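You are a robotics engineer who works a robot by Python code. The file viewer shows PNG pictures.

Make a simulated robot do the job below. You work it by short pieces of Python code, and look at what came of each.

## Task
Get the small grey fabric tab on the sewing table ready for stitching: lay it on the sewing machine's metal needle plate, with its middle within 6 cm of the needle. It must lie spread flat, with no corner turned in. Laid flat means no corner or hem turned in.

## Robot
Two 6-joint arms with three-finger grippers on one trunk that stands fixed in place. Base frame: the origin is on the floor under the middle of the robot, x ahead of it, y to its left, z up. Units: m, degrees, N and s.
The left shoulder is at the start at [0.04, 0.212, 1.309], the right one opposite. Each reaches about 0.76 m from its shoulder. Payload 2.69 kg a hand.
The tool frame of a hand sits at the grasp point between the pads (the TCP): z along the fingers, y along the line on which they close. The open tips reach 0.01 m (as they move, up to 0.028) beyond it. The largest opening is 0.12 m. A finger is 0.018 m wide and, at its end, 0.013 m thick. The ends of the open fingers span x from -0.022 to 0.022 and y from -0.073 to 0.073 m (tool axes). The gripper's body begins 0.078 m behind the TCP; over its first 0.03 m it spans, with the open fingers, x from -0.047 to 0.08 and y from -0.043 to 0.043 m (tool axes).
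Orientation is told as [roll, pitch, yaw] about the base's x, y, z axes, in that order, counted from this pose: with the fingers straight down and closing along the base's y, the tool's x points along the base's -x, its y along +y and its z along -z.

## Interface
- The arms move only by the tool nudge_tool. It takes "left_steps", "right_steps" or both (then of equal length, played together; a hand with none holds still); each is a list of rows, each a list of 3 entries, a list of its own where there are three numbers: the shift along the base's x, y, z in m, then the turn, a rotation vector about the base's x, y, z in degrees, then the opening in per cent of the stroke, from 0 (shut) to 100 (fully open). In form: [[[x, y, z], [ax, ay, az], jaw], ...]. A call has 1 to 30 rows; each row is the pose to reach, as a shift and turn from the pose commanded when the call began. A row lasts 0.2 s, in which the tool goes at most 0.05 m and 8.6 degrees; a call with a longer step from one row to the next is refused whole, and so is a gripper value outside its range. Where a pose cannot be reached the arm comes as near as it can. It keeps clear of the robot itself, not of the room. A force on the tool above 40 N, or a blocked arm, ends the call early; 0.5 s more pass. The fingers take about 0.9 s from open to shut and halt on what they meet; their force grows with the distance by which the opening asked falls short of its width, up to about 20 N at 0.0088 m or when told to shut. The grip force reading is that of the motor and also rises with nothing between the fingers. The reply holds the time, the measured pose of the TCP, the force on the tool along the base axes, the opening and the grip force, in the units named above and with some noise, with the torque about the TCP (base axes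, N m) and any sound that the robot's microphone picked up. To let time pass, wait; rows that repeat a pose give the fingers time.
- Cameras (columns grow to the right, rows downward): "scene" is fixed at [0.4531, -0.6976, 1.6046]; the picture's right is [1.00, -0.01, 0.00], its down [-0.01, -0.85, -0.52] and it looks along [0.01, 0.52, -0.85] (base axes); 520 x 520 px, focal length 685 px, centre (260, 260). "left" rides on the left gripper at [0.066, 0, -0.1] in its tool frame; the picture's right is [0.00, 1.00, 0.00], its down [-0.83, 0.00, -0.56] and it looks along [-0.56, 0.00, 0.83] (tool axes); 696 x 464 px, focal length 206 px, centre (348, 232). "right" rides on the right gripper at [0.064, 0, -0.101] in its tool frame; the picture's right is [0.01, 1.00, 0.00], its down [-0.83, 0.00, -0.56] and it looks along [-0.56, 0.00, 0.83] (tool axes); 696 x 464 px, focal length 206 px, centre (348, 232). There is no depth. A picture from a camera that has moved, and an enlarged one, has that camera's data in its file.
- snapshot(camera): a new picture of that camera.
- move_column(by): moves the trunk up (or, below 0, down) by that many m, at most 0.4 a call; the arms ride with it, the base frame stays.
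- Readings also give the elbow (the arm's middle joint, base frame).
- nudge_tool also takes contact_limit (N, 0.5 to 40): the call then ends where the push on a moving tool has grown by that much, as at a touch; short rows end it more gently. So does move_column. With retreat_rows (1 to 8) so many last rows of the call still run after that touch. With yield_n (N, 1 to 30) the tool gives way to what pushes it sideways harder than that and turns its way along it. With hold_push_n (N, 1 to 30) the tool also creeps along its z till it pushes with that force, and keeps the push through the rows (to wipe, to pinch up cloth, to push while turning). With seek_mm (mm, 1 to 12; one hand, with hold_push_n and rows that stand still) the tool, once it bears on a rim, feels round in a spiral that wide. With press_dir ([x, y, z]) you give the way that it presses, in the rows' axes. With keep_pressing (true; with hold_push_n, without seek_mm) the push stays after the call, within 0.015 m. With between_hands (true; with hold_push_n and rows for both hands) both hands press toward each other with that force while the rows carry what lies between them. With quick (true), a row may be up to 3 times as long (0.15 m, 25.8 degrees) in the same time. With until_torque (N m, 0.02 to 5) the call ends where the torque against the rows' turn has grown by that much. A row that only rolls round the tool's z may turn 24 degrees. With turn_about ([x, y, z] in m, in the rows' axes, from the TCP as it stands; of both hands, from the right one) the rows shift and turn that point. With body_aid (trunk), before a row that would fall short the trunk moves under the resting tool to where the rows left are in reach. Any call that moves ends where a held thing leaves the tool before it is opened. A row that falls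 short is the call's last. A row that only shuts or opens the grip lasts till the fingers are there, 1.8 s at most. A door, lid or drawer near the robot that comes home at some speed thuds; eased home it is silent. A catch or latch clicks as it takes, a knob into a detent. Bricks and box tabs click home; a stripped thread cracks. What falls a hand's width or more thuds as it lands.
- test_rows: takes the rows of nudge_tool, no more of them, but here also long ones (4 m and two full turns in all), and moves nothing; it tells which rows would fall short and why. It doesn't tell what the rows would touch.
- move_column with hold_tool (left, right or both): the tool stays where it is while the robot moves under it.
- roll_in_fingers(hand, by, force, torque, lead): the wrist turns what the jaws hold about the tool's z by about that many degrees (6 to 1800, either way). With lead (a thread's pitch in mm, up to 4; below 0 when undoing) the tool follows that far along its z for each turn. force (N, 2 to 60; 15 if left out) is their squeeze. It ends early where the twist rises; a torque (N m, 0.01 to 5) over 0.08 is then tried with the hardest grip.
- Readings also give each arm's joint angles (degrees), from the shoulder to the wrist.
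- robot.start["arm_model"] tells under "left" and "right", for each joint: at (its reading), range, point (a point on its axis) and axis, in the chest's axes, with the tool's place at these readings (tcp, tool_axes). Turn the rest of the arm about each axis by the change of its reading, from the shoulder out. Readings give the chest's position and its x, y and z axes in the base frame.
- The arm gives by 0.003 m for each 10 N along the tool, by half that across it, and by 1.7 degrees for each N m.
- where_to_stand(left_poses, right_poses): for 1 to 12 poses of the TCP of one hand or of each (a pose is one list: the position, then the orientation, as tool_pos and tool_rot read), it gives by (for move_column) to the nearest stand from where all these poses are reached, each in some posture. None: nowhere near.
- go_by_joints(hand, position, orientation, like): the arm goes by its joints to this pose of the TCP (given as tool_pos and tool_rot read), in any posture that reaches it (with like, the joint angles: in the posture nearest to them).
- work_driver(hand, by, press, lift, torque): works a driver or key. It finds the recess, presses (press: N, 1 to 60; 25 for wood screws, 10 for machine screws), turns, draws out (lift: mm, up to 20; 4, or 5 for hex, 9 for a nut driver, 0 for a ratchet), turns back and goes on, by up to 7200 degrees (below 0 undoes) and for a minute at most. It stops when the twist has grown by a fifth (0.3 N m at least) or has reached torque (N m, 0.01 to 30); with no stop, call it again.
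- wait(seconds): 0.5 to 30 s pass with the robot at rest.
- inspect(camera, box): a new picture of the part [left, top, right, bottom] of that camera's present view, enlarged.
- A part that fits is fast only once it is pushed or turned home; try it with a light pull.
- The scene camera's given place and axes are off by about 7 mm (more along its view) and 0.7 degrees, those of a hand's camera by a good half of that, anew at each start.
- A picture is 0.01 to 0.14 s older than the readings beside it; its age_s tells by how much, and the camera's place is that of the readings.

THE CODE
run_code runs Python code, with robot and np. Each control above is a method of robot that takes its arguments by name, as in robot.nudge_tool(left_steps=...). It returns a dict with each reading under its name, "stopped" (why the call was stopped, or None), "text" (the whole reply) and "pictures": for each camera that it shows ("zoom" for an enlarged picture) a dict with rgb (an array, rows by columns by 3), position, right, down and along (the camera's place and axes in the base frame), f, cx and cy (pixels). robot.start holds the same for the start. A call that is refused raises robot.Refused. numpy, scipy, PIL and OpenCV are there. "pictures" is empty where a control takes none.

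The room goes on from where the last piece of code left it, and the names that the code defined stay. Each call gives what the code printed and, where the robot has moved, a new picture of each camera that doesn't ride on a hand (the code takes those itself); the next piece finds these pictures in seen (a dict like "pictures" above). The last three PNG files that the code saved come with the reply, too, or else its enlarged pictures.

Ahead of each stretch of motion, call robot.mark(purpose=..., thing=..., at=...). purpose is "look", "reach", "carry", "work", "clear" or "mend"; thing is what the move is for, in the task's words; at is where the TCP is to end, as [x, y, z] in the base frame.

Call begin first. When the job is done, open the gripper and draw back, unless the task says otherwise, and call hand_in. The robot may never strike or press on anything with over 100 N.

Request:
begin()

```text
The code runs in /workdir/runs/start0.
time_s: 0.0
left_tool_pos: [0.5518, 0.2112, 1.0221]
left_tool_rot: [-0.1, 0.0, -0.1]
left_wrist_force: [-0.3, 0.4, 0.6]
left_torque: [0.01, -0.07, -0.01]
left_grip_width: 0.1201
left_gripper_force: 0.1
left_joint angles: [63.4, 0.0, 0.0, 42.7, 0.0, -106.1, 0.0]
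left_elbow: [0.3149, 0.2094, 1.2031]
right_tool_pos: [0.2741, -0.3822, 1.0742]
right_tool_rot: [0.0, -0.1, 0.0]
right_wrist_force: [-0.4, -0.7, 0.1]
right_torque: [-0.03, 0.02, 0.0]
right_grip_width: 0.1199
right_gripper_force: 0.1
right_joint angles: [-5.4, 92.5, 0.0, 127.4, 88.7, -84.2, 37.5]
right_elbow: [0.0663, -0.5066, 1.3183]
trunk travel left (down, up): [-0.435, 0.062]
chest position: [-0.0001, 0.0001, 1.3093]
chest axes: [[1.0, -0.0002, -0.0002], [0.0002, 1.0, 0.0001], [0.0002, -0.0001, 1.0]]
at 0 s; pictures: scene
```

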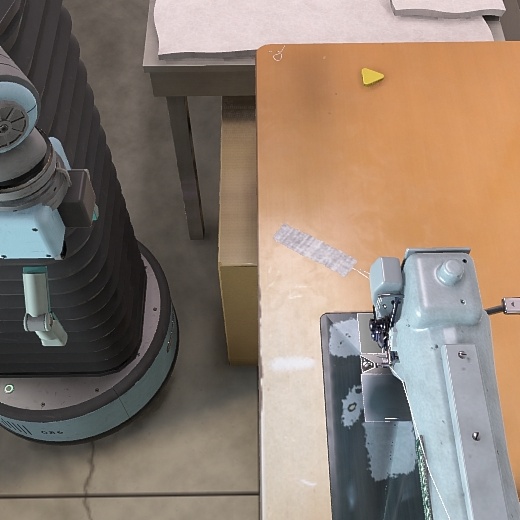

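```python
from PIL import Image
import json
print(robot.start.keys())
print(robot.start['arm_model'])
def save(p,name,scale=1):
    im=Image.fromarray(np.asarray(p['rgb']).astype('uint8'))
    if scale!=1: im=im.resize((int(im.width*scale),int(im.height*scale)),Image.LANCZOS)
    im.save(name)
S0=robot.start['pictures']['scene']
print({k:v for k,v in S0.items() if k!='rgb'})
z=robot.inspect(camera='scene',box=[260,200,440,380]); Z0=z['pictures']['zoom']; save(Z0,'z0.png')
print({k:v for k,v in Z0.items() if k!='rgb'}, Z0['rgb'].shape)
L0=robot.snapshot(camera='left')['pictures']['left']; save(L0,'l0.png',1.5)
R0=robot.snapshot(camera='right')['pictures']['right']; save(R0,'r0.png',1.5)
print({k:v for k,v in L0.items() if k!='rgb'})
```

```text
dict_keys(['stopped', 'text', 'time_s', 'left_tool_pos', 'left_tool_rot', 'left_wrist_force', 'left_torque', 'left_grip_width', 'left_gripper_force', 'left_joint angles', 'left_elbow', 'right_tool_pos', 'right_tool_rot', 'right_wrist_force', 'right_torque', 'right_grip_width', 'right_gripper_force', 'right_joint angles', 'right_elbow', 'trunk travel left (down, up)', 'chest position', 'chest axes', 'pictures', 'arm_model'])
{'left': {'at': [63.4, -0.01, 0.0, 42.68, -0.03, -106.07, -0.04], 'range': [[-66.0, 170.0], [-23.0, 147.0], [0.0, 0.0], [2.0, 144.0], [-164.0, 164.0], [-115.0, 115.0], [-172.0, 172.0]], 'point': [[0.0398, 0.1476, 0.0001], [0.0398, 0.2122, 0.0001], [0.1184, 0.2122, -0.0393], [0.3143, 0.2122, -0.1064], [0.3954, 0.2122, -0.1118], [0.5515, 0.2122, -0.0668], [0.5515, 0.2122, -0.1218]], 'axis': [[0.0, -1.0, 0.0001], [0.4476, 0.0001, 0.8942], [0.0, 0.0, 0.0], [-0.0001, -1.0, 0.0002], [-0.9609, 0.0001, -0.2771], [0.0, -1.0, -0.0003], [-0.0002, -0.0003, 1.0]], 'slides': [False, False, False, False, False, False, False],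 'tcp': [0.5515, 0.2122, -0.2872], 'tool_axes': [[-1.0, 0.0007, -0.0002], [0.0007, 1.0, 0.0003], [0.0002, 0.0003, -1.0]]}, 'right': {'at': [-5.39, 92.51, 0.0, 127.37, 88.73, -84.22, 37.51], 'range': [[-66.0, 170.0], [-23.0, 147.0], [0.0, 0.0], [2.0, 144.0], [-164.0, 164.0], [-115.0, 115.0], [-172.0, 172.0]], 'point': [[0.0398, -0.1472, 0.0001], [0.0398, -0.2119, 0.0001], [0.0401, -0.2997, 0.004], [0.0686, -0.5047, 0.0104], [0.1457, -0.4804, 0.002], [0.2738, -0.3819, -0.0144], [0.2738, -0.3819, -0.0694]], 'axis': [[0.0, -1.0, 0.0001], [-0.9956, 0.0, 0.0938], [0.0, 0.0, 0.0], [0.0937, 0.044, 0.9946], [0.7887, 0.6064, -0.1011], [0.6095, -0.7928, -0.0001], [-0.0004, -0.0002, -1.0]], 'slides': [False, False, False, False, False, False, False], 'tcp': [0.2737, -0.3819, -0.2348], 'tool_axes': [[-1.0, -0.0009, 0.0004], [-0.0009, 1.0, -0.0002], [-0.0004, -0.0002, -1.0]]}}
{'position': array([ 0.4531, -0.6976,  1.6046]), 'right': array([ 0.9999, -0.0109,  0.    ]), 'down': array([-0.0093, -0.854 , -0.5202]), 'along': array([ 0.0057,  0.5202, -0.8541]), 'f': 685.3, 'cx': 260.0, 'cy': 260.0, 'age_s': 0.015}
{'position': array([ 0.4531, -0.6976,  1.6046]), 'right': array([ 0.9999, -0.0109,  0.    ]), 'down': array([-0.0093, -0.854 , -0.5202]), 'along': array([ 0.0057,  0.5202, -0.8541]), 'f': 1979.7, 'cx': 0.0, 'cy': 173.3, 'age_s': 0.015} (520, 520, 3)
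{'position': array([0.4852, 0.2115, 1.1201]), 'right': array([5.e-03, 1.e+00, 6.e-04]), 'down': array([ 0.8312, -0.0045,  0.556 ]), 'along': array([ 0.556 , -0.0023, -0.8312]), 'f': 205.7, 'cx': 348.0, 'cy': 232.0, 'age_s': 0.051}
at 0 s; pictures: z0.png, l0.png, r0.png
```

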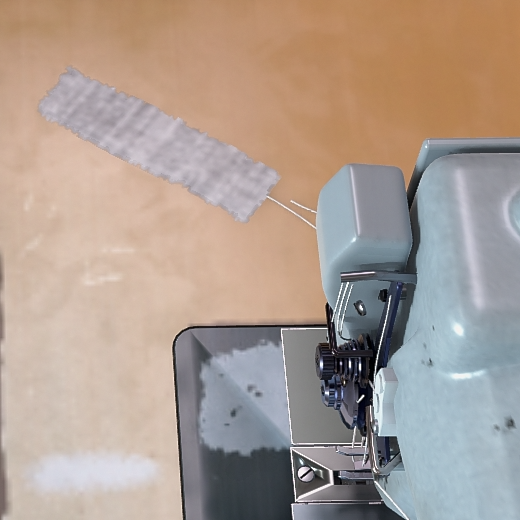

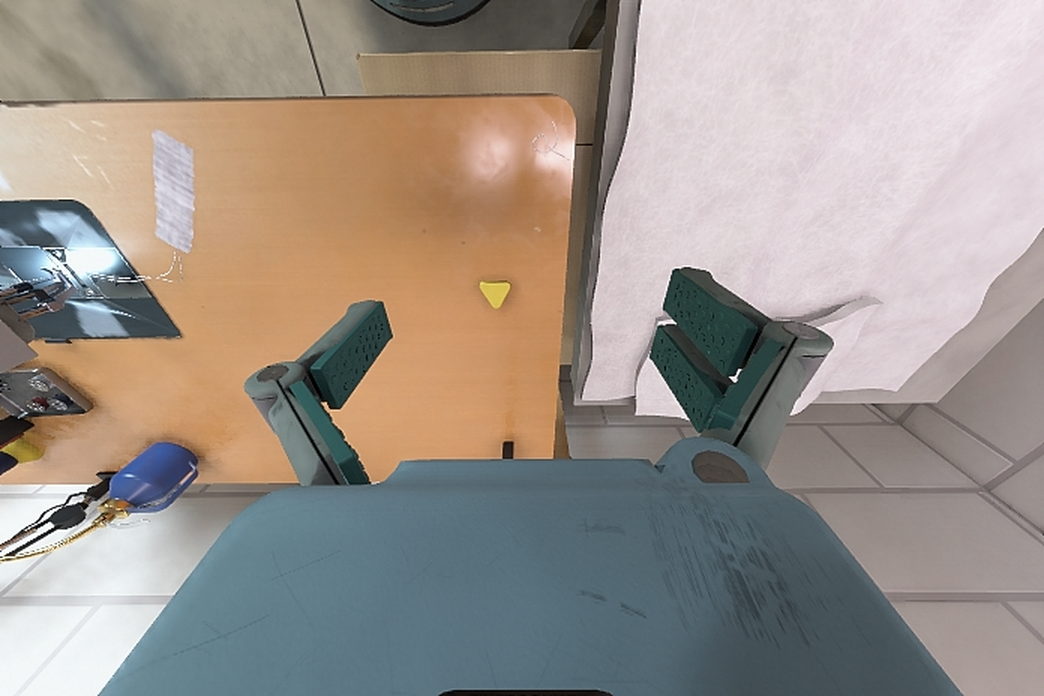

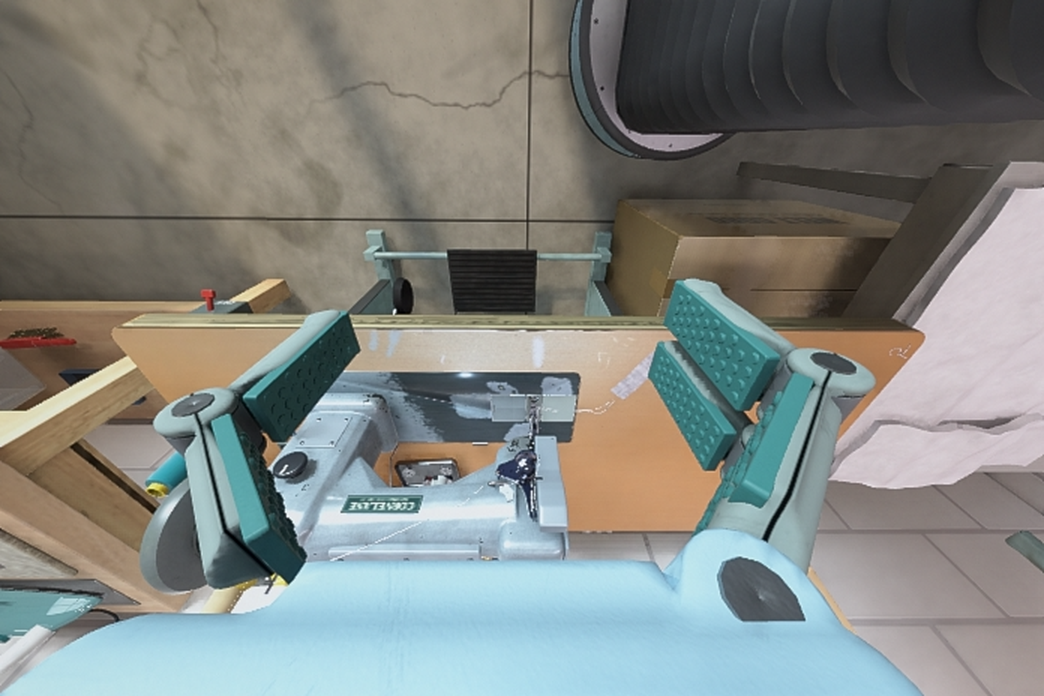

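```python
Z1=robot.inspect(camera='scene',box=[330,300,430,430])['pictures']['zoom']; save(Z1,'z1.png',1.8)
Z2=robot.inspect(camera='right',box=[310,225,450,345])['pictures']['zoom']; save(Z2,'z2.png',1.8)
Z3=robot.inspect(camera='left',box=[0,70,170,250])['pictures']['zoom']; save(Z3,'z3.png',1.8)
for Z in (Z1,Z2,Z3): print({k:v for k,v in Z.items() if k!='rgb'}, Z['rgb'].shape)
```

```text
{'position': array([ 0.4531, -0.6976,  1.6046]), 'right': array([ 0.9999, -0.0109,  0.    ]), 'down': array([-0.0093, -0.854 , -0.5202]), 'along': array([ 0.0057,  0.5202, -0.8541]), 'f': 2741.1, 'cx': -220.0, 'cy': -160.0, 'age_s': 0.015} (520, 520, 3)
{'position': array([ 0.2095, -0.3837,  1.1746]), 'right': array([-4.e-03,  1.e+00,  2.e-04]), 'down': array([0.8314, 0.0031, 0.5557]), 'along': array([ 0.5557,  0.0023, -0.8314]), 'f': 795.5, 'cx': 224.3, 'cy': 27.1, 'age_s': 0.048} (464, 696, 3)
{'position': array([0.4852, 0.2115, 1.1201]), 'right': array([5.e-03, 1.e+00, 6.e-04]), 'down': array([ 0.8312, -0.0045,  0.556 ]), 'along': array([ 0.556 , -0.0023, -0.8312]), 'f': 530.3, 'cx': 897.1, 'cy': 417.6, 'age_s': 0.051} (464, 696, 3)
at 0 s; pictures: z1.png, z2.png, z3.png
```

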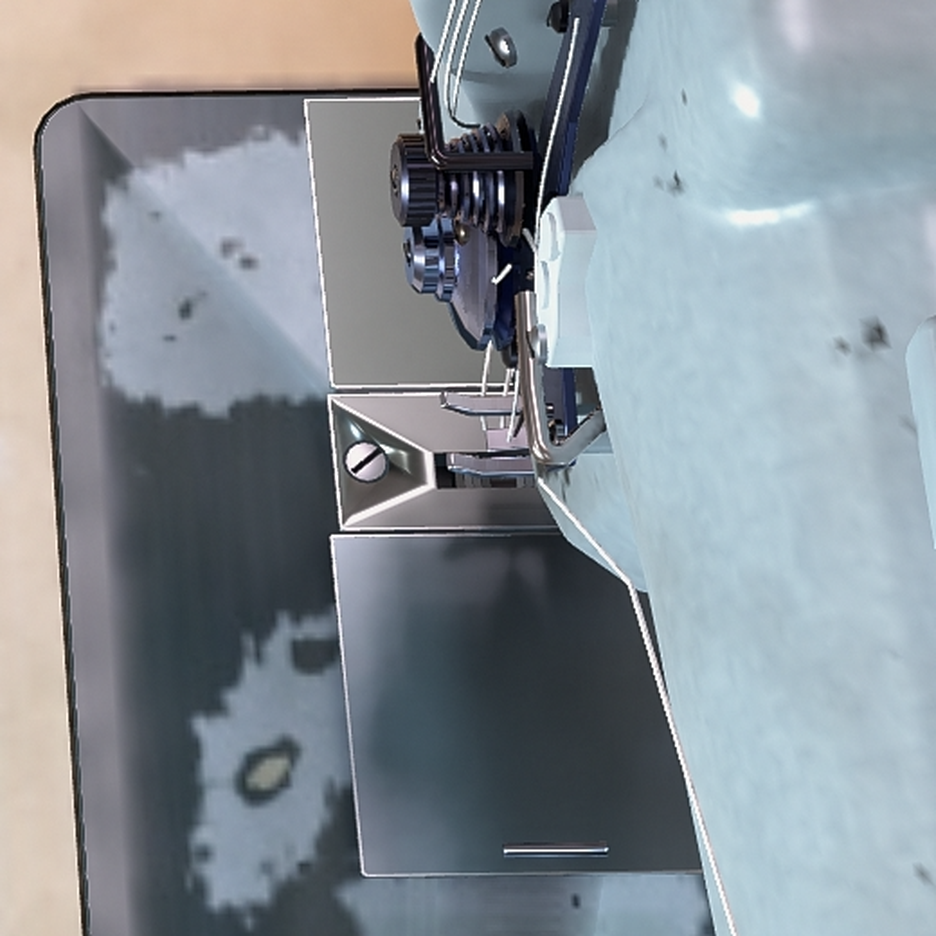

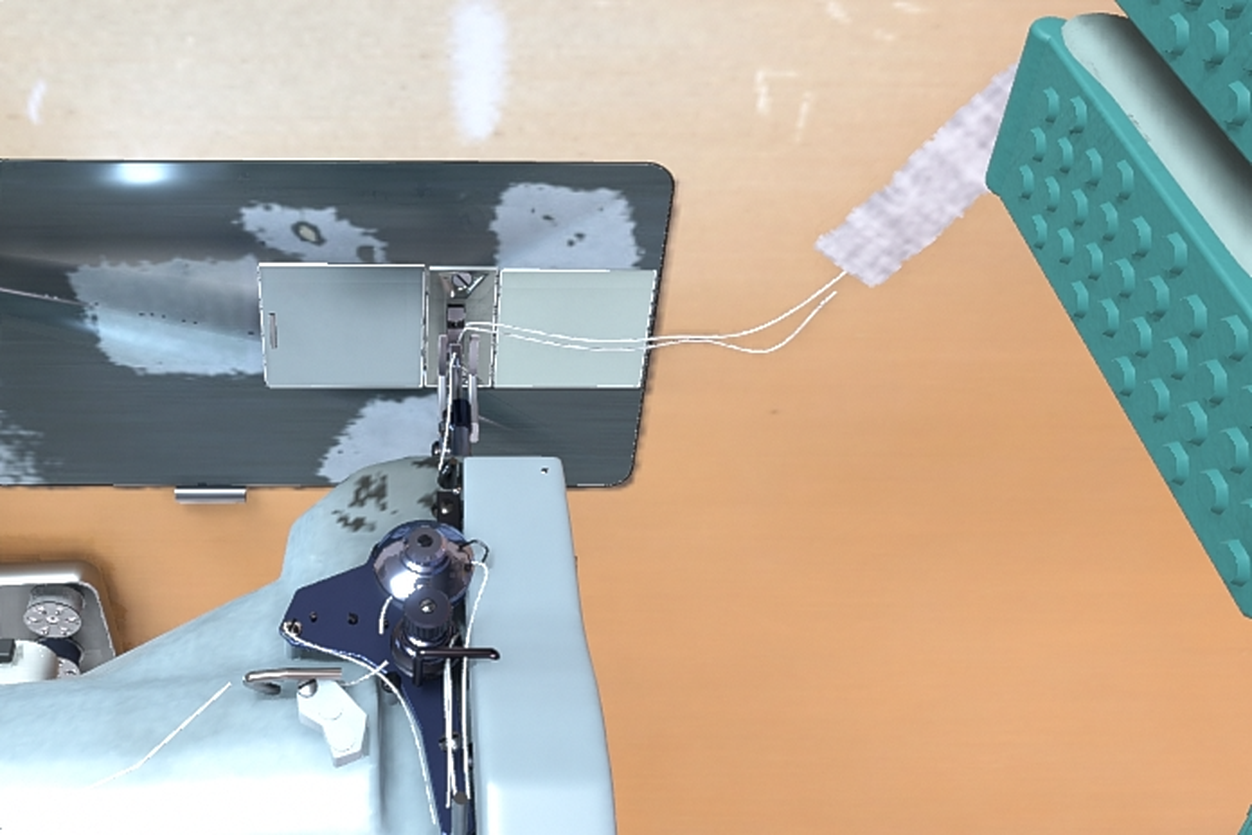

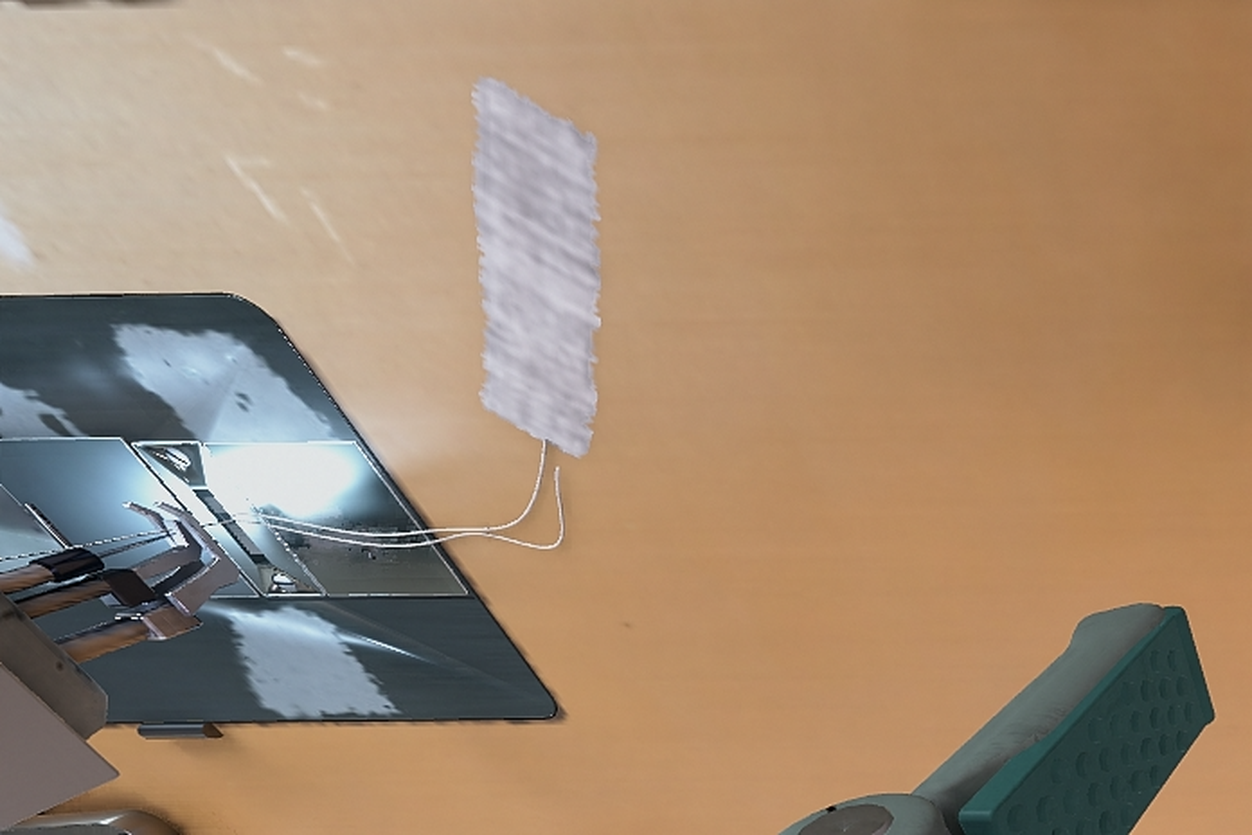

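```python
def ray(P,u,v,s=1):
    u/=s; v/=s
    d=np.array(P['along'])+np.array(P['right'])*(u-P['cx'])/P['f']+np.array(P['down'])*(v-P['cy'])/P['f']
    return np.array(P['position']),d/np.linalg.norm(d)
def tri(*rs):
    A=np.zeros((3,3));b=np.zeros(3)
    for o,d in rs:
        M=np.eye(3)-np.outer(d,d);A+=M;b+=M@o
    p=np.linalg.solve(A,b)
    return p.round(4),[round(float(np.linalg.norm(np.cross(p-o,d))),4) for o,d in rs]
def onz(r,z):
    o,d=r; return o+d*(z-o[2])/d[2]
def proj(P,p,s=1):
    q=np.array(p)-P['position']; w=q@P['along']
    return np.array([P['cx']+P['f']*(q@P['right'])/w,P['cy']+P['f']*(q@P['down'])/w])*s
F={'A':[ray(Z0,71,67),ray(Z3,597,135,1.8)],
'B':[ray(Z0,38,106),ray(Z3,478,76,1.8)],
'C':[ray(Z0,246,223),ray(Z3,481,405,1.8),ray(Z2,816,243,1.8)],
'D':[ray(Z0,281,174),ray(Z3,585,459,1.8),ray(Z2,871,288,1.8)],
'p1':[ray(Z1,304,100,1.8),ray(Z3,355,441,1.8),ray(Z2,657,270,1.8)],
'p2':[ray(Z1,330,396,1.8),ray(Z3,198,442,1.8),ray(Z2,495,268,1.8)],
'p3':[ray(Z1,341,529,1.8),ray(Z3,133,442,1.8),ray(Z2,428,266,1.8)],
'p4':[ray(Z1,362,875,1.8),ray(Z2,259,264,1.8)],
'screw':[ray(Z1,366,461,1.8),ray(Z3,176,459,1.8),ray(Z2,462,281,1.8)],
'p1far':[ray(Z3,468,594,1.8),ray(Z2,641,386,1.8)],
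'p2far':[ray(Z3,322,595,1.8),ray(Z2,492,386,1.8)],
'toeL':[ray(Z1,443,397,1.8),ray(Z3,160,504,1.8),ray(Z2,474,337,1.8)],
'toeR':[ray(Z1,450,460,1.8),ray(Z3,126,504,1.8),ray(Z2,443,337,1.8)],
'knob1':[ray(Z1,398,180,1.8),ray(Z2,428,607,1.8)],
'knob2':[ray(Z1,410,260,1.8),ray(Z2,425,541,1.8)],
}
for k,v in F.items(): print(k,*tri(*v))
```

```text
A [ 0.4929 -0.1157  0.7547] [0.0035, 0.0035]
B [ 0.4762 -0.1412  0.757 ] [0.0024, 0.0024]
C [ 0.5785 -0.2155  0.7532] [0.0056, 0.0056, 0.0069]
D [ 0.599  -0.189   0.7544] [0.0063, 0.0066, 0.0088]
p1 [ 0.5916 -0.2748  0.7529] [0.0061, 0.0062, 0.0084]
p2 [ 0.5913 -0.3372  0.7524] [0.0072, 0.0064, 0.0096]
p3 [ 0.5911 -0.3634  0.7518] [0.0073, 0.0063, 0.0098]
p4 [ 0.584  -0.4321  0.769 ] [0.0065, 0.0065]
screw [ 0.5972 -0.3502  0.7532] [0.0069, 0.0063, 0.0096]
p1far [ 0.6577 -0.2802  0.7481] [0.0064, 0.0064]
p2far [ 0.6578 -0.343   0.7481] [0.0064, 0.0064]
toeL [ 0.6095 -0.3455  0.7707] [0.0071, 0.0069, 0.0101]
toeR [ 0.6093 -0.3577  0.7711] [0.007, 0.0069, 0.0099]
knob1 [ 0.5767 -0.3714  0.921 ] [0.0045, 0.0045]
knob2 [ 0.5823 -0.372   0.8939] [0.0044, 0.0044]
at 0 s; pictures: none, as the robot has not moved
```

```python
Z4=robot.inspect(camera='scene',box=[355,240,485,400])['pictures']['zoom']; save(Z4,'z4.png',2)
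Z5=robot.inspect(camera='right',box=[305,255,421,333])['pictures']['zoom']; save(Z5,'z5.png',2)
Z6=robot.inspect(camera='left',box=[0,150,116,228])['pictures']['zoom']; save(Z6,'z6.png',2)
```

```text
at 0 s; pictures: z4.png, z5.png, z6.png
```

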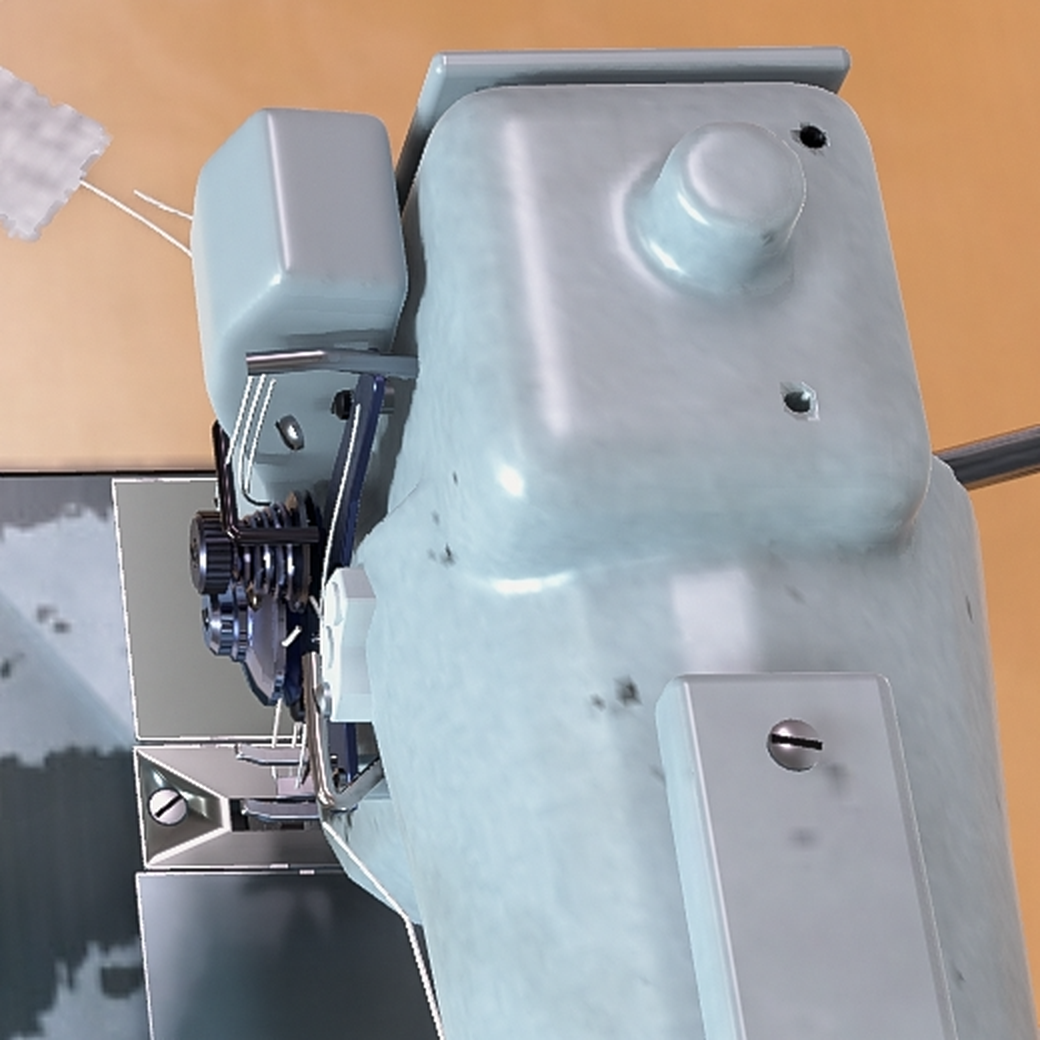

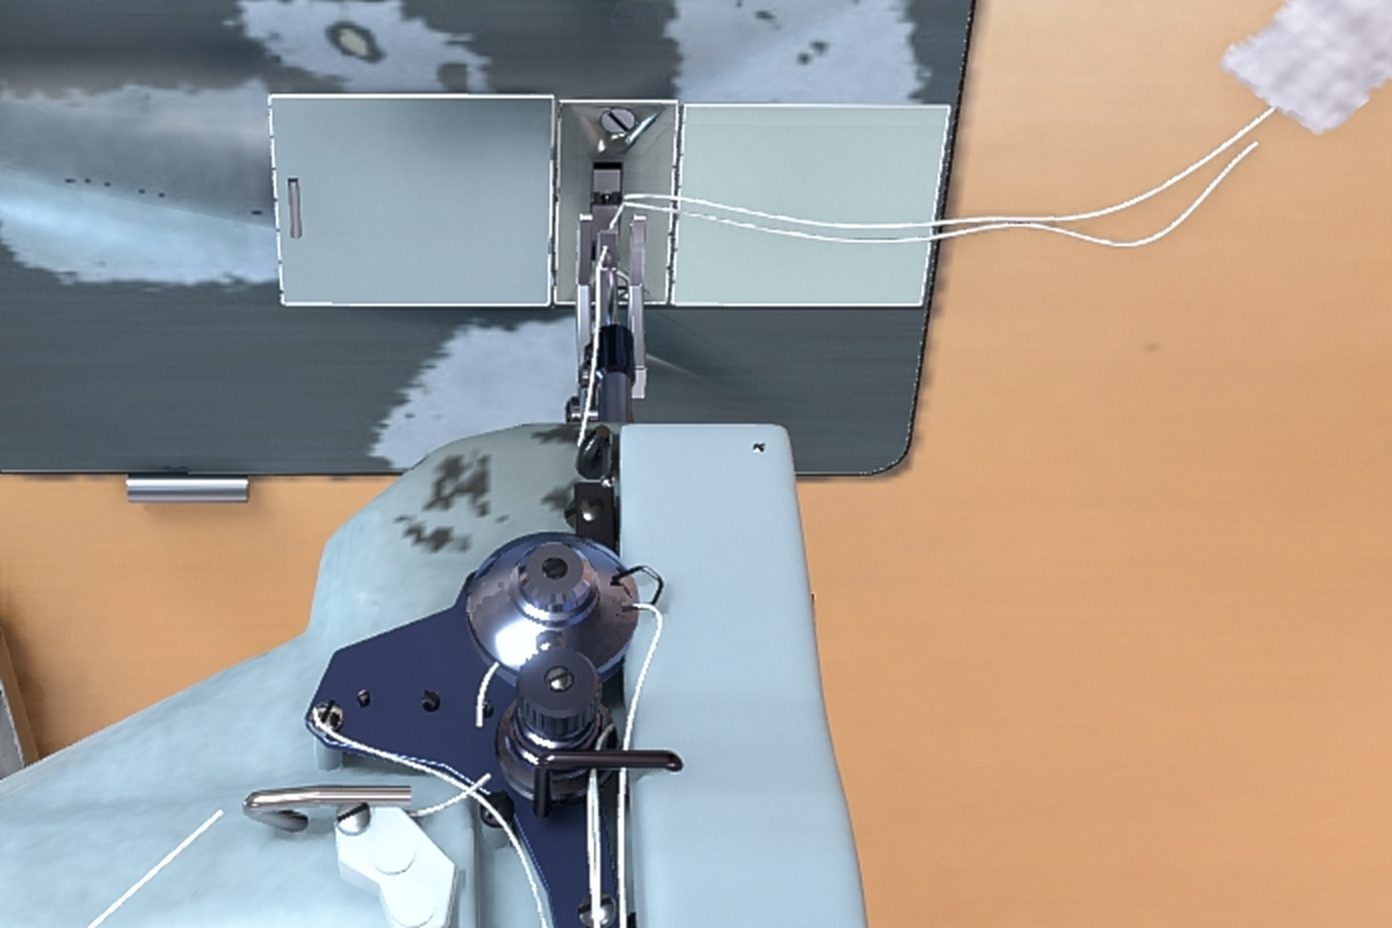

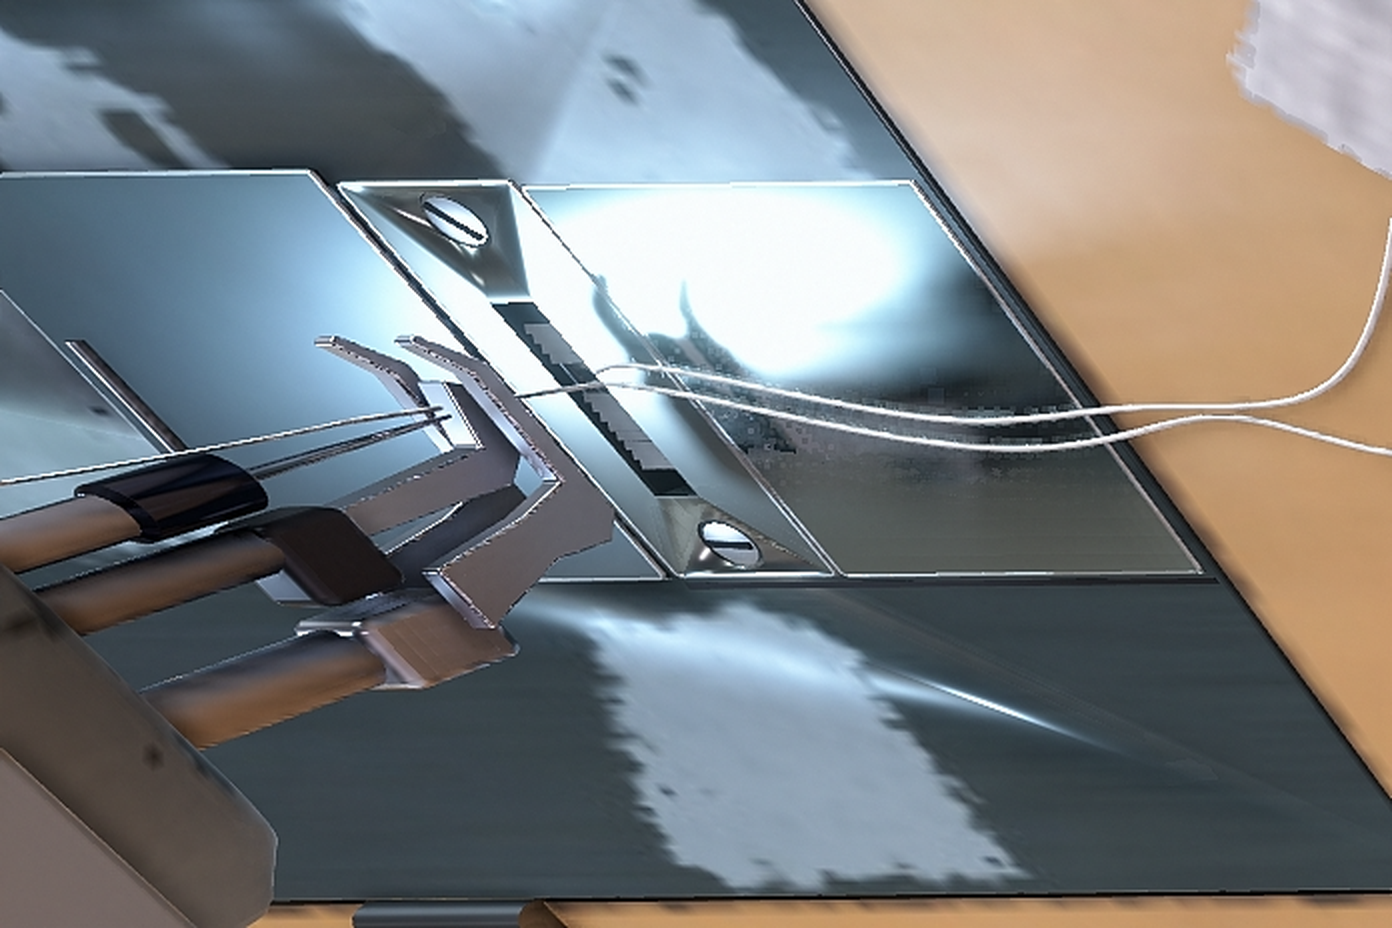

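```python
Z7=robot.inspect(camera='right',box=[230,255,410,380])['pictures']['zoom']; save(Z7,'z7.png',2)
Z8=robot.inspect(camera='left',box=[0,170,170,300])['pictures']['zoom']; save(Z8,'z8.png',2)
save(S0,'s0.png',2)
```

```text
at 0 s; pictures: z7.png, z8.png, s0.png
```

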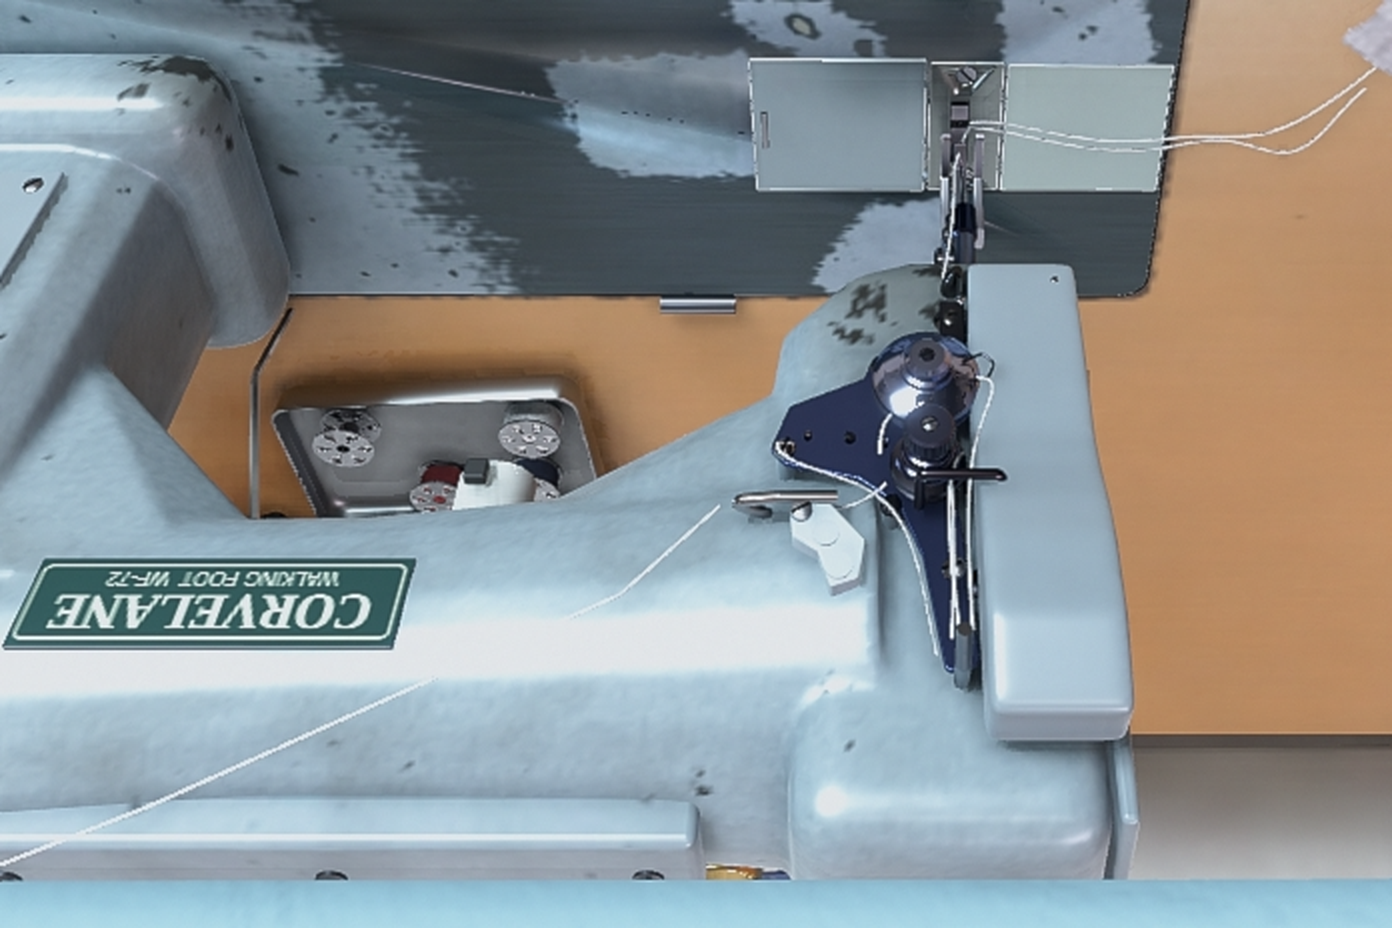

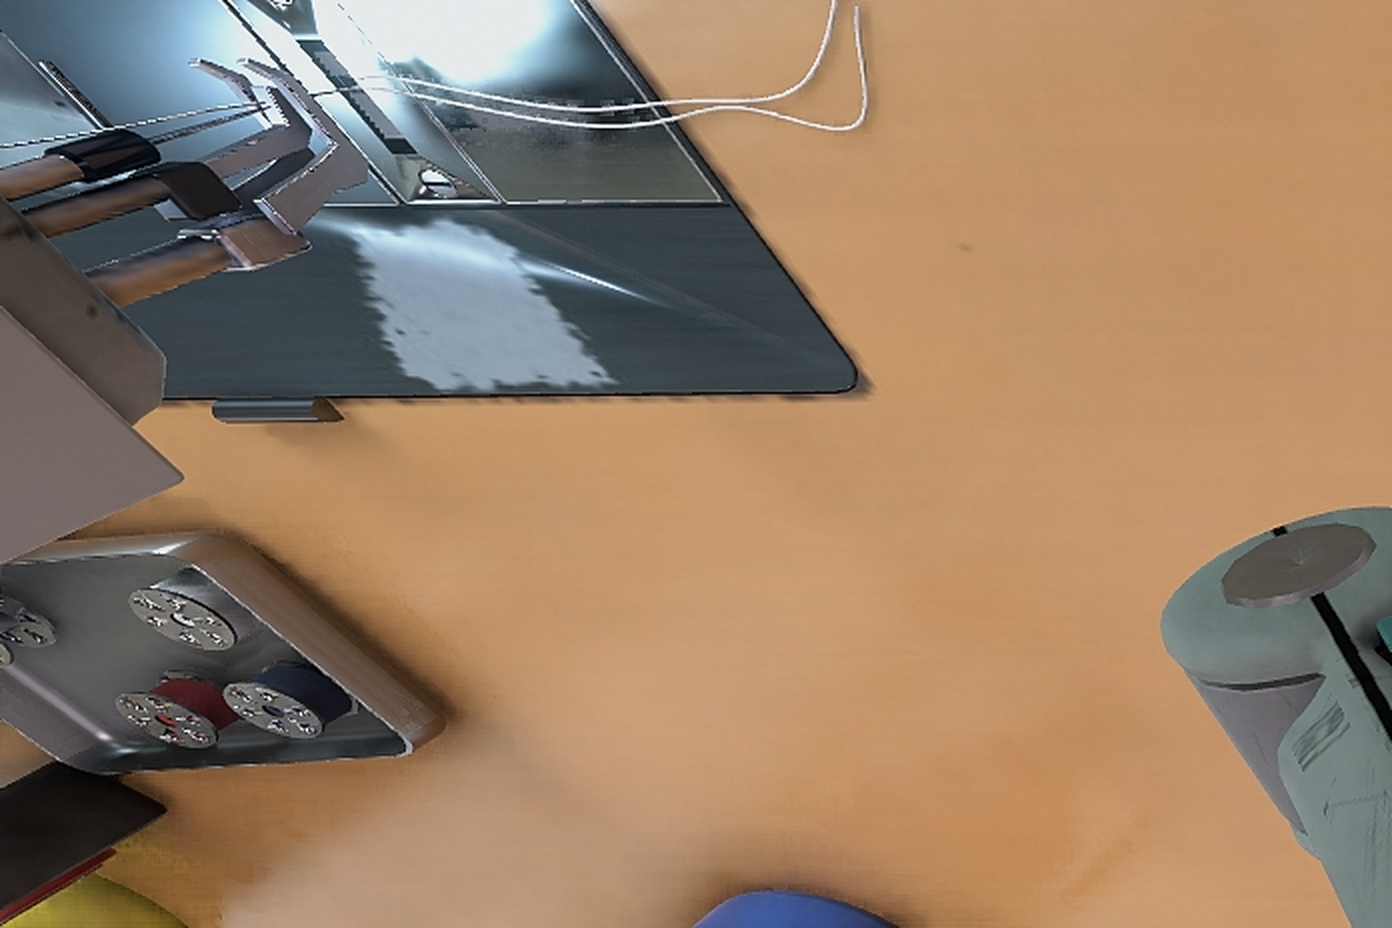

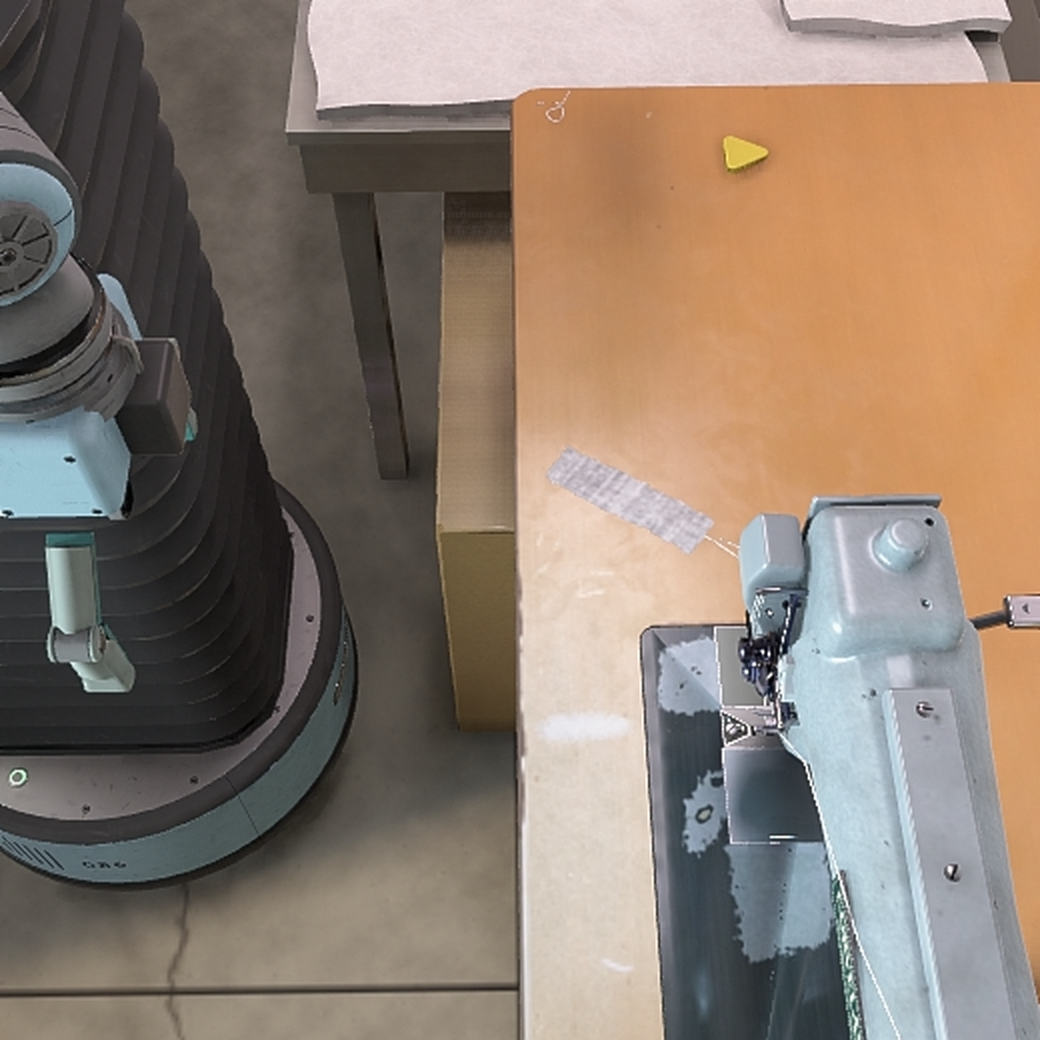

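```python
from scipy.optimize import least_squares
from scipy.spatial.transform import Rotation as Rot
# observations: name -> list of (cam, P, u, v, s)
OB={
'A':[('s',Z0,71,67,1),('l',Z3,597,135,1.8)],
'B':[('s',Z0,38,106,1),('l',Z3,476,76,1.8)],
'C':[('s',Z0,246,223,1),('l',Z3,481,405,1.8),('r',Z2,816,243,1.8)],
'D':[('s',Z0,281,174,1),('l',Z3,587,459,1.8),('r',Z2,871,288,1.8)],
'p1':[('s',Z1,304,100,1.8),('l',Z6,912,181,2),('r',Z5,949,106,2)],
'p2':[('s',Z1,330,396,1.8),('l',Z6,513,182,2),('r',Z5,677,102,2)],
'p3':[('s',Z1,341,529,1.8),('l',Z6,339,183,2),('r',Z5,559,100,2)],
'p4':[('s',Z1,362,875,1.8),('r',Z5,270,96,2)],
'screw':[('s',Z1,366,461,1.8),('l',Z6,455,220,2),('r',Z5,617,121,2)],
'p1far':[('l',Z6,1202,572,2),('r',Z5,921,305,2)],
'p2far':[('l',Z6,835,574,2),('r',Z5,668,303,2)],
'toeL':[('s',Z1,443,397,1.8),('l',Z6,404,339,2),('r',Z5,640,216,2)],
'toeR':[('s',Z1,450,460,1.8),('l',Z6,323,340,2),('r',Z5,586,216,2)],
'hole':[('l',Z6,578,380,2),('r',Z5,607,199,2)],
'knob1':[('s',Z1,396,180,1.8),('r',Z5,559,680,2)],
'knob2':[('s',Z1,409,260,1.8),('r',Z5,554,568,2)],
'thr':[('s',Z4,135,191,2),('l',Z8,856,7,2),('r',Z5,1256,144,2)],
'spot':[('l',Z8,965,247,2),('r',Z5,1151,347,2)],
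'chalk':[('s',S0,742,152,2),('l',L0,495,292,1.5)],
'spot2':[('s',S0,672,188,2),('l',L0,424,231,1.5)],
'loop':[('s',S0,555,113,2),('l',L0,542,144,1.5),('r',R0,895,351,1.5)],
'covTopR':[('s',Z4,277,280,2),('r',Z7,997,706,2)],
'covTopL':[('s',Z4,262,112,2),('r',Z7,1126,704,2)],
'hook':[('s',Z4,232,535,2),('r',Z5,542,762,2)],
'hookend':[('s',Z4,218,425,2),('r',Z5,680,762,2)],
'guide':[('s',Z4,330,803,2),('r',Z5,250,802,2)],
'takeup':[('s',Z4,248,362,2),('r',Z7,965,628,2)],
}
tablepts=['A','B','C','D','spot','spot2','loop','thr']; platepts=['p1','p2','p3','p4','screw','p1far','p2far','hole']
names=list(OB)
def adj(P,c):
    R=Rot.from_rotvec(c[3:]).as_matrix(); Q=dict(P)
    Q['position']=P['position']+c[:3]
    for k in('right','down','along'): Q[k]=R@P[k]
    return Q
X0=np.array([tri(*[ray(*o[1:]) for o in OB[n]])[0] for n in names])
def res(x):
    C={'s':x[0:6],'l':x[6:12],'r':x[12:18]}; zt,zp=x[18:20]; X=x[20:].reshape(-1,3); r=[]
    for i,n in enumerate(names):
        for c,P,u,v,s in OB[n]:
            sig=0.0007 if P['f']>700 else 0.002
            if n in 'ABCD': sig=0.002
            r+=list((proj(adj(P,C[c]),X[i])-np.array([u,v])/s)/P['f']/sig)
        if n in tablepts: r.append((X[i,2]-zt)/0.001)
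        if n in platepts: r.append((X[i,2]-zp)/0.0005)
    for c,k in(('s',1),('l',.6),('r',.6)):
        r+=list(C[c][:3]/(0.005*k))+list(C[c][3:]/np.radians(0.5*k))
    return np.array(r)
so=least_squares(res,np.r_[np.zeros(18),.755,.757,X0.ravel()],x_scale=0.01)
x=so.x; print(so.cost, x[:18].reshape(3,6).round(4), x[18:20])
sd=np.sqrt(np.diag(np.linalg.inv(so.jac.T@so.jac)))
PT={n:x[20:].reshape(-1,3)[i] for i,n in enumerate(names)}
for i,n in enumerate(names): print(n,PT[n].round(4),sd[20+3*i:23+3*i].round(4))
CAL={'s':x[0:6],'l':x[6:12],'r':x[12:18]}
for poses in ([[0.58,-0.195,0.77,0,0,55]],[[0.58,-0.195,0.77,0,-25,55]],[[0.58,-0.195,0.77,0,0,-35]],[[0.6,-0.40,0.77,0,-30,0]],[[0.49,-0.135,0.77,0,0,55],[0.6,-0.30,0.77,0,-30,0]]):
    print(poses, robot.where_to_stand(right_poses=poses)['text'])
```

```text
94.59676089461385 [[-0.0006  0.0008  0.0041 -0.0175  0.0051  0.0046]
 [-0.0004 -0.0006  0.0051 -0.0067 -0.0005 -0.0065]
 [ 0.0006  0.0003 -0.0066  0.0002  0.0066  0.0046]] [0.75227491 0.75259899]
A [ 0.4873 -0.1283  0.7514] [0.0026 0.0025 0.0036]
B [ 0.4709 -0.1564  0.7524] [0.0026 0.0025 0.0036]
C [ 0.5721 -0.2235  0.7525] [0.0028 0.0024 0.0036]
D [ 0.5936 -0.1969  0.752 ] [0.0028 0.0024 0.0036]
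p1 [ 0.5857 -0.2825  0.7525] [0.0028 0.0024 0.0036]
p2 [ 0.5853 -0.3439  0.7524] [0.0029 0.0025 0.0037]
p3 [ 0.5851 -0.3705  0.7525] [0.0029 0.0025 0.0037]
p4 [ 0.5838 -0.4356  0.7529] [0.003  0.0027 0.0037]
screw [ 0.5908 -0.3573  0.7527] [0.0029 0.0025 0.0037]
p1far [ 0.65   -0.2822  0.7525] [0.003  0.0024 0.0036]
p2far [ 0.6495 -0.3434  0.7528] [0.0031 0.0025 0.0037]
toeL [ 0.6031 -0.3524  0.7708] [0.0029 0.0025 0.0036]
toeR [ 0.6031 -0.3645  0.771 ] [0.0029 0.0025 0.0036]
hole [ 0.6159 -0.359   0.7526] [0.003  0.0025 0.0037]
knob1 [ 0.5741 -0.3731  0.9099] [0.0027 0.0024 0.0029]
knob2 [ 0.5801 -0.3737  0.8825] [0.0027 0.0024 0.003 ]
thr [ 0.5969 -0.2109  0.7521] [0.0028 0.0023 0.0035]
spot [ 0.6654 -0.2241  0.7512] [0.003  0.0024 0.0036]
chalk [0.6472 0.1716 0.7506] [0.0034 0.0031 0.0049]
spot2 [0.5699 0.0963 0.7557] [0.0028 0.0027 0.0037]
loop [0.487  0.2285 0.7508] [0.0027 0.0032 0.0037]
covTopR [ 0.579  -0.3584  0.9819] [0.0027 0.0024 0.0026]
covTopL [ 0.5795 -0.3278  0.9812] [0.0027 0.0023 0.0026]
hook [ 0.5784 -0.376   0.9225] [0.0027 0.0024 0.0028]
hookend [ 0.5785 -0.3534  0.9221] [0.0027 0.0024 0.0028]
guide [ 0.5897 -0.4251  0.9228] [0.0028 0.0025 0.0028]
takeup [ 0.576  -0.3653  0.9651] [0.0027 0.0024 0.0027]
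[[0.58, -0.195, 0.77, 0, 0, 55]] by: None
[[0.58, -0.195, 0.77, 0, -25, 55]] by: -0.3
[[0.58, -0.195, 0.77, 0, 0, -35]] by: None
[[0.6, -0.4, 0.77, 0, -30, 0]] by: -0.3
[[0.49, -0.135, 0.77, 0, 0, 55], [0.6, -0.3, 0.77, 0, -30, 0]] by: -0.2
at 0 s; pictures: scene
```

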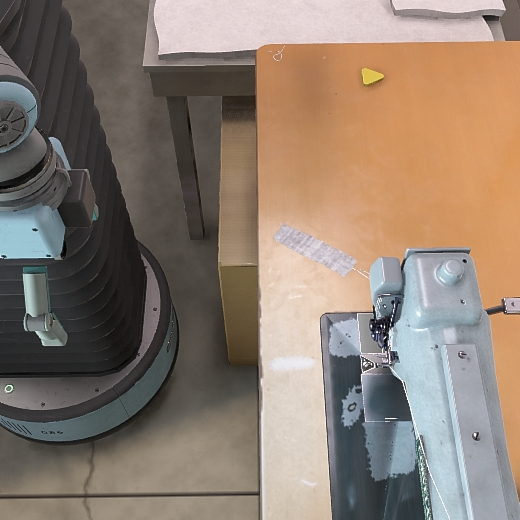

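```python
import cv2
R0m=np.diag([-1.,1,-1])
def Rof(rpy): return Rot.from_euler('xyz',rpy,degrees=True).as_matrix()@R0m
def rpyof(R): return Rot.from_matrix(R@R0m.T).as_euler('xyz',degrees=True)
st=robot.start; tp=np.array(st['right_tool_pos']); tR=Rof(st['right_tool_rot'])
Za=robot.inspect(camera='right',box=[140,180,290,280])['pictures']['zoom']
Zb=robot.inspect(camera='right',box=[410,175,560,275])['pictures']['zoom']
Image.fromarray(np.hstack([Za['rgb'],Zb['rgb']]).astype('uint8')).save('tips.png')
Zc=robot.inspect(camera='scene',box=[0,100,260,360])['pictures']['zoom']
im=cv2.resize(np.array(Zc['rgb']).astype('uint8'),None,fx=2,fy=2,interpolation=cv2.INTER_CUBIC)
Q=adj(Zc,CAL['s'])
for zz,xs,ys,col in((-0.078,(-.047,.08),(-.043,.043),(255,0,0)),(-0.108,(-.047,.08),(-.043,.043),(0,255,0)),(0.01,(-.022,.022),(-.073,.073),(255,255,0)),(0.01,(-.009,.009),(-.073,-.06),(255,0,255))):
    pts=np.array([proj(Q,tp+tR@np.array([a,b,zz]),2) for a,b in((xs[0],ys[0]),(xs[0],ys[1]),(xs[1],ys[1]),(xs[1],ys[0]))]).astype(np.int32)
    cv2.polylines(im,[pts],True,col,1)
Image.fromarray(im).save('hand.png')
def ony(r,y):
    o,d=r; return o+d*(y-o[1])/d[1]
Q=adj(Z7,CAL['r'])
def onx(r,x):
    o,d=r; return o+d*(x-o[0])/d[0]
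for xx in (0.57,0.58,0.59,0.60,0.61):
    print(xx,[onx(ray(Q,u,v,2),xx).round(3) for u,v in((968,265),(1074,265),(970,460),(1100,460),(983,625),(1127,625),(985,705),(1133,705))])
```

```text
0.57 [array([ 0.57 , -0.361,  0.858]), array([ 0.57 , -0.329,  0.858]), array([ 0.57 , -0.363,  0.924]), array([ 0.57 , -0.329,  0.923]), array([ 0.57 , -0.361,  0.968]), array([ 0.57 , -0.327,  0.968]), array([ 0.57 , -0.362,  0.986]), array([ 0.57 , -0.328,  0.986])]
0.58 [array([ 0.58, -0.36,  0.85]), array([ 0.58 , -0.328,  0.85 ]), array([ 0.58 , -0.362,  0.917]), array([ 0.58 , -0.327,  0.917]), array([ 0.58 , -0.361,  0.962]), array([ 0.58 , -0.325,  0.962]), array([ 0.58 , -0.361,  0.981]), array([ 0.58 , -0.326,  0.981])]
0.59 [array([ 0.59 , -0.36 ,  0.841]), array([ 0.59 , -0.326,  0.841]), array([ 0.59 , -0.362,  0.91 ]), array([ 0.59 , -0.326,  0.91 ]), array([ 0.59 , -0.36 ,  0.957]), array([ 0.59 , -0.324,  0.956]), array([ 0.59 , -0.361,  0.976]), array([ 0.59 , -0.325,  0.976])]
0.6 [array([ 0.6  , -0.359,  0.833]), array([ 0.6  , -0.325,  0.832]), array([ 0.6  , -0.361,  0.903]), array([ 0.6  , -0.324,  0.903]), array([ 0.6  , -0.36 ,  0.951]), array([ 0.6  , -0.322,  0.951]), array([ 0.6  , -0.36 ,  0.971]), array([ 0.6  , -0.323,  0.971])]
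0.61 [array([ 0.61 , -0.359,  0.824]), array([ 0.61 , -0.323,  0.824]), array([ 0.61 , -0.361,  0.896]), array([ 0.61 , -0.322,  0.896]), array([ 0.61 , -0.359,  0.945]), array([ 0.61 , -0.321,  0.945]), array([ 0.61 , -0.359,  0.966]), array([ 0.61 , -0.322,  0.966])]
at 0 s; pictures: tips.png, hand.png
```

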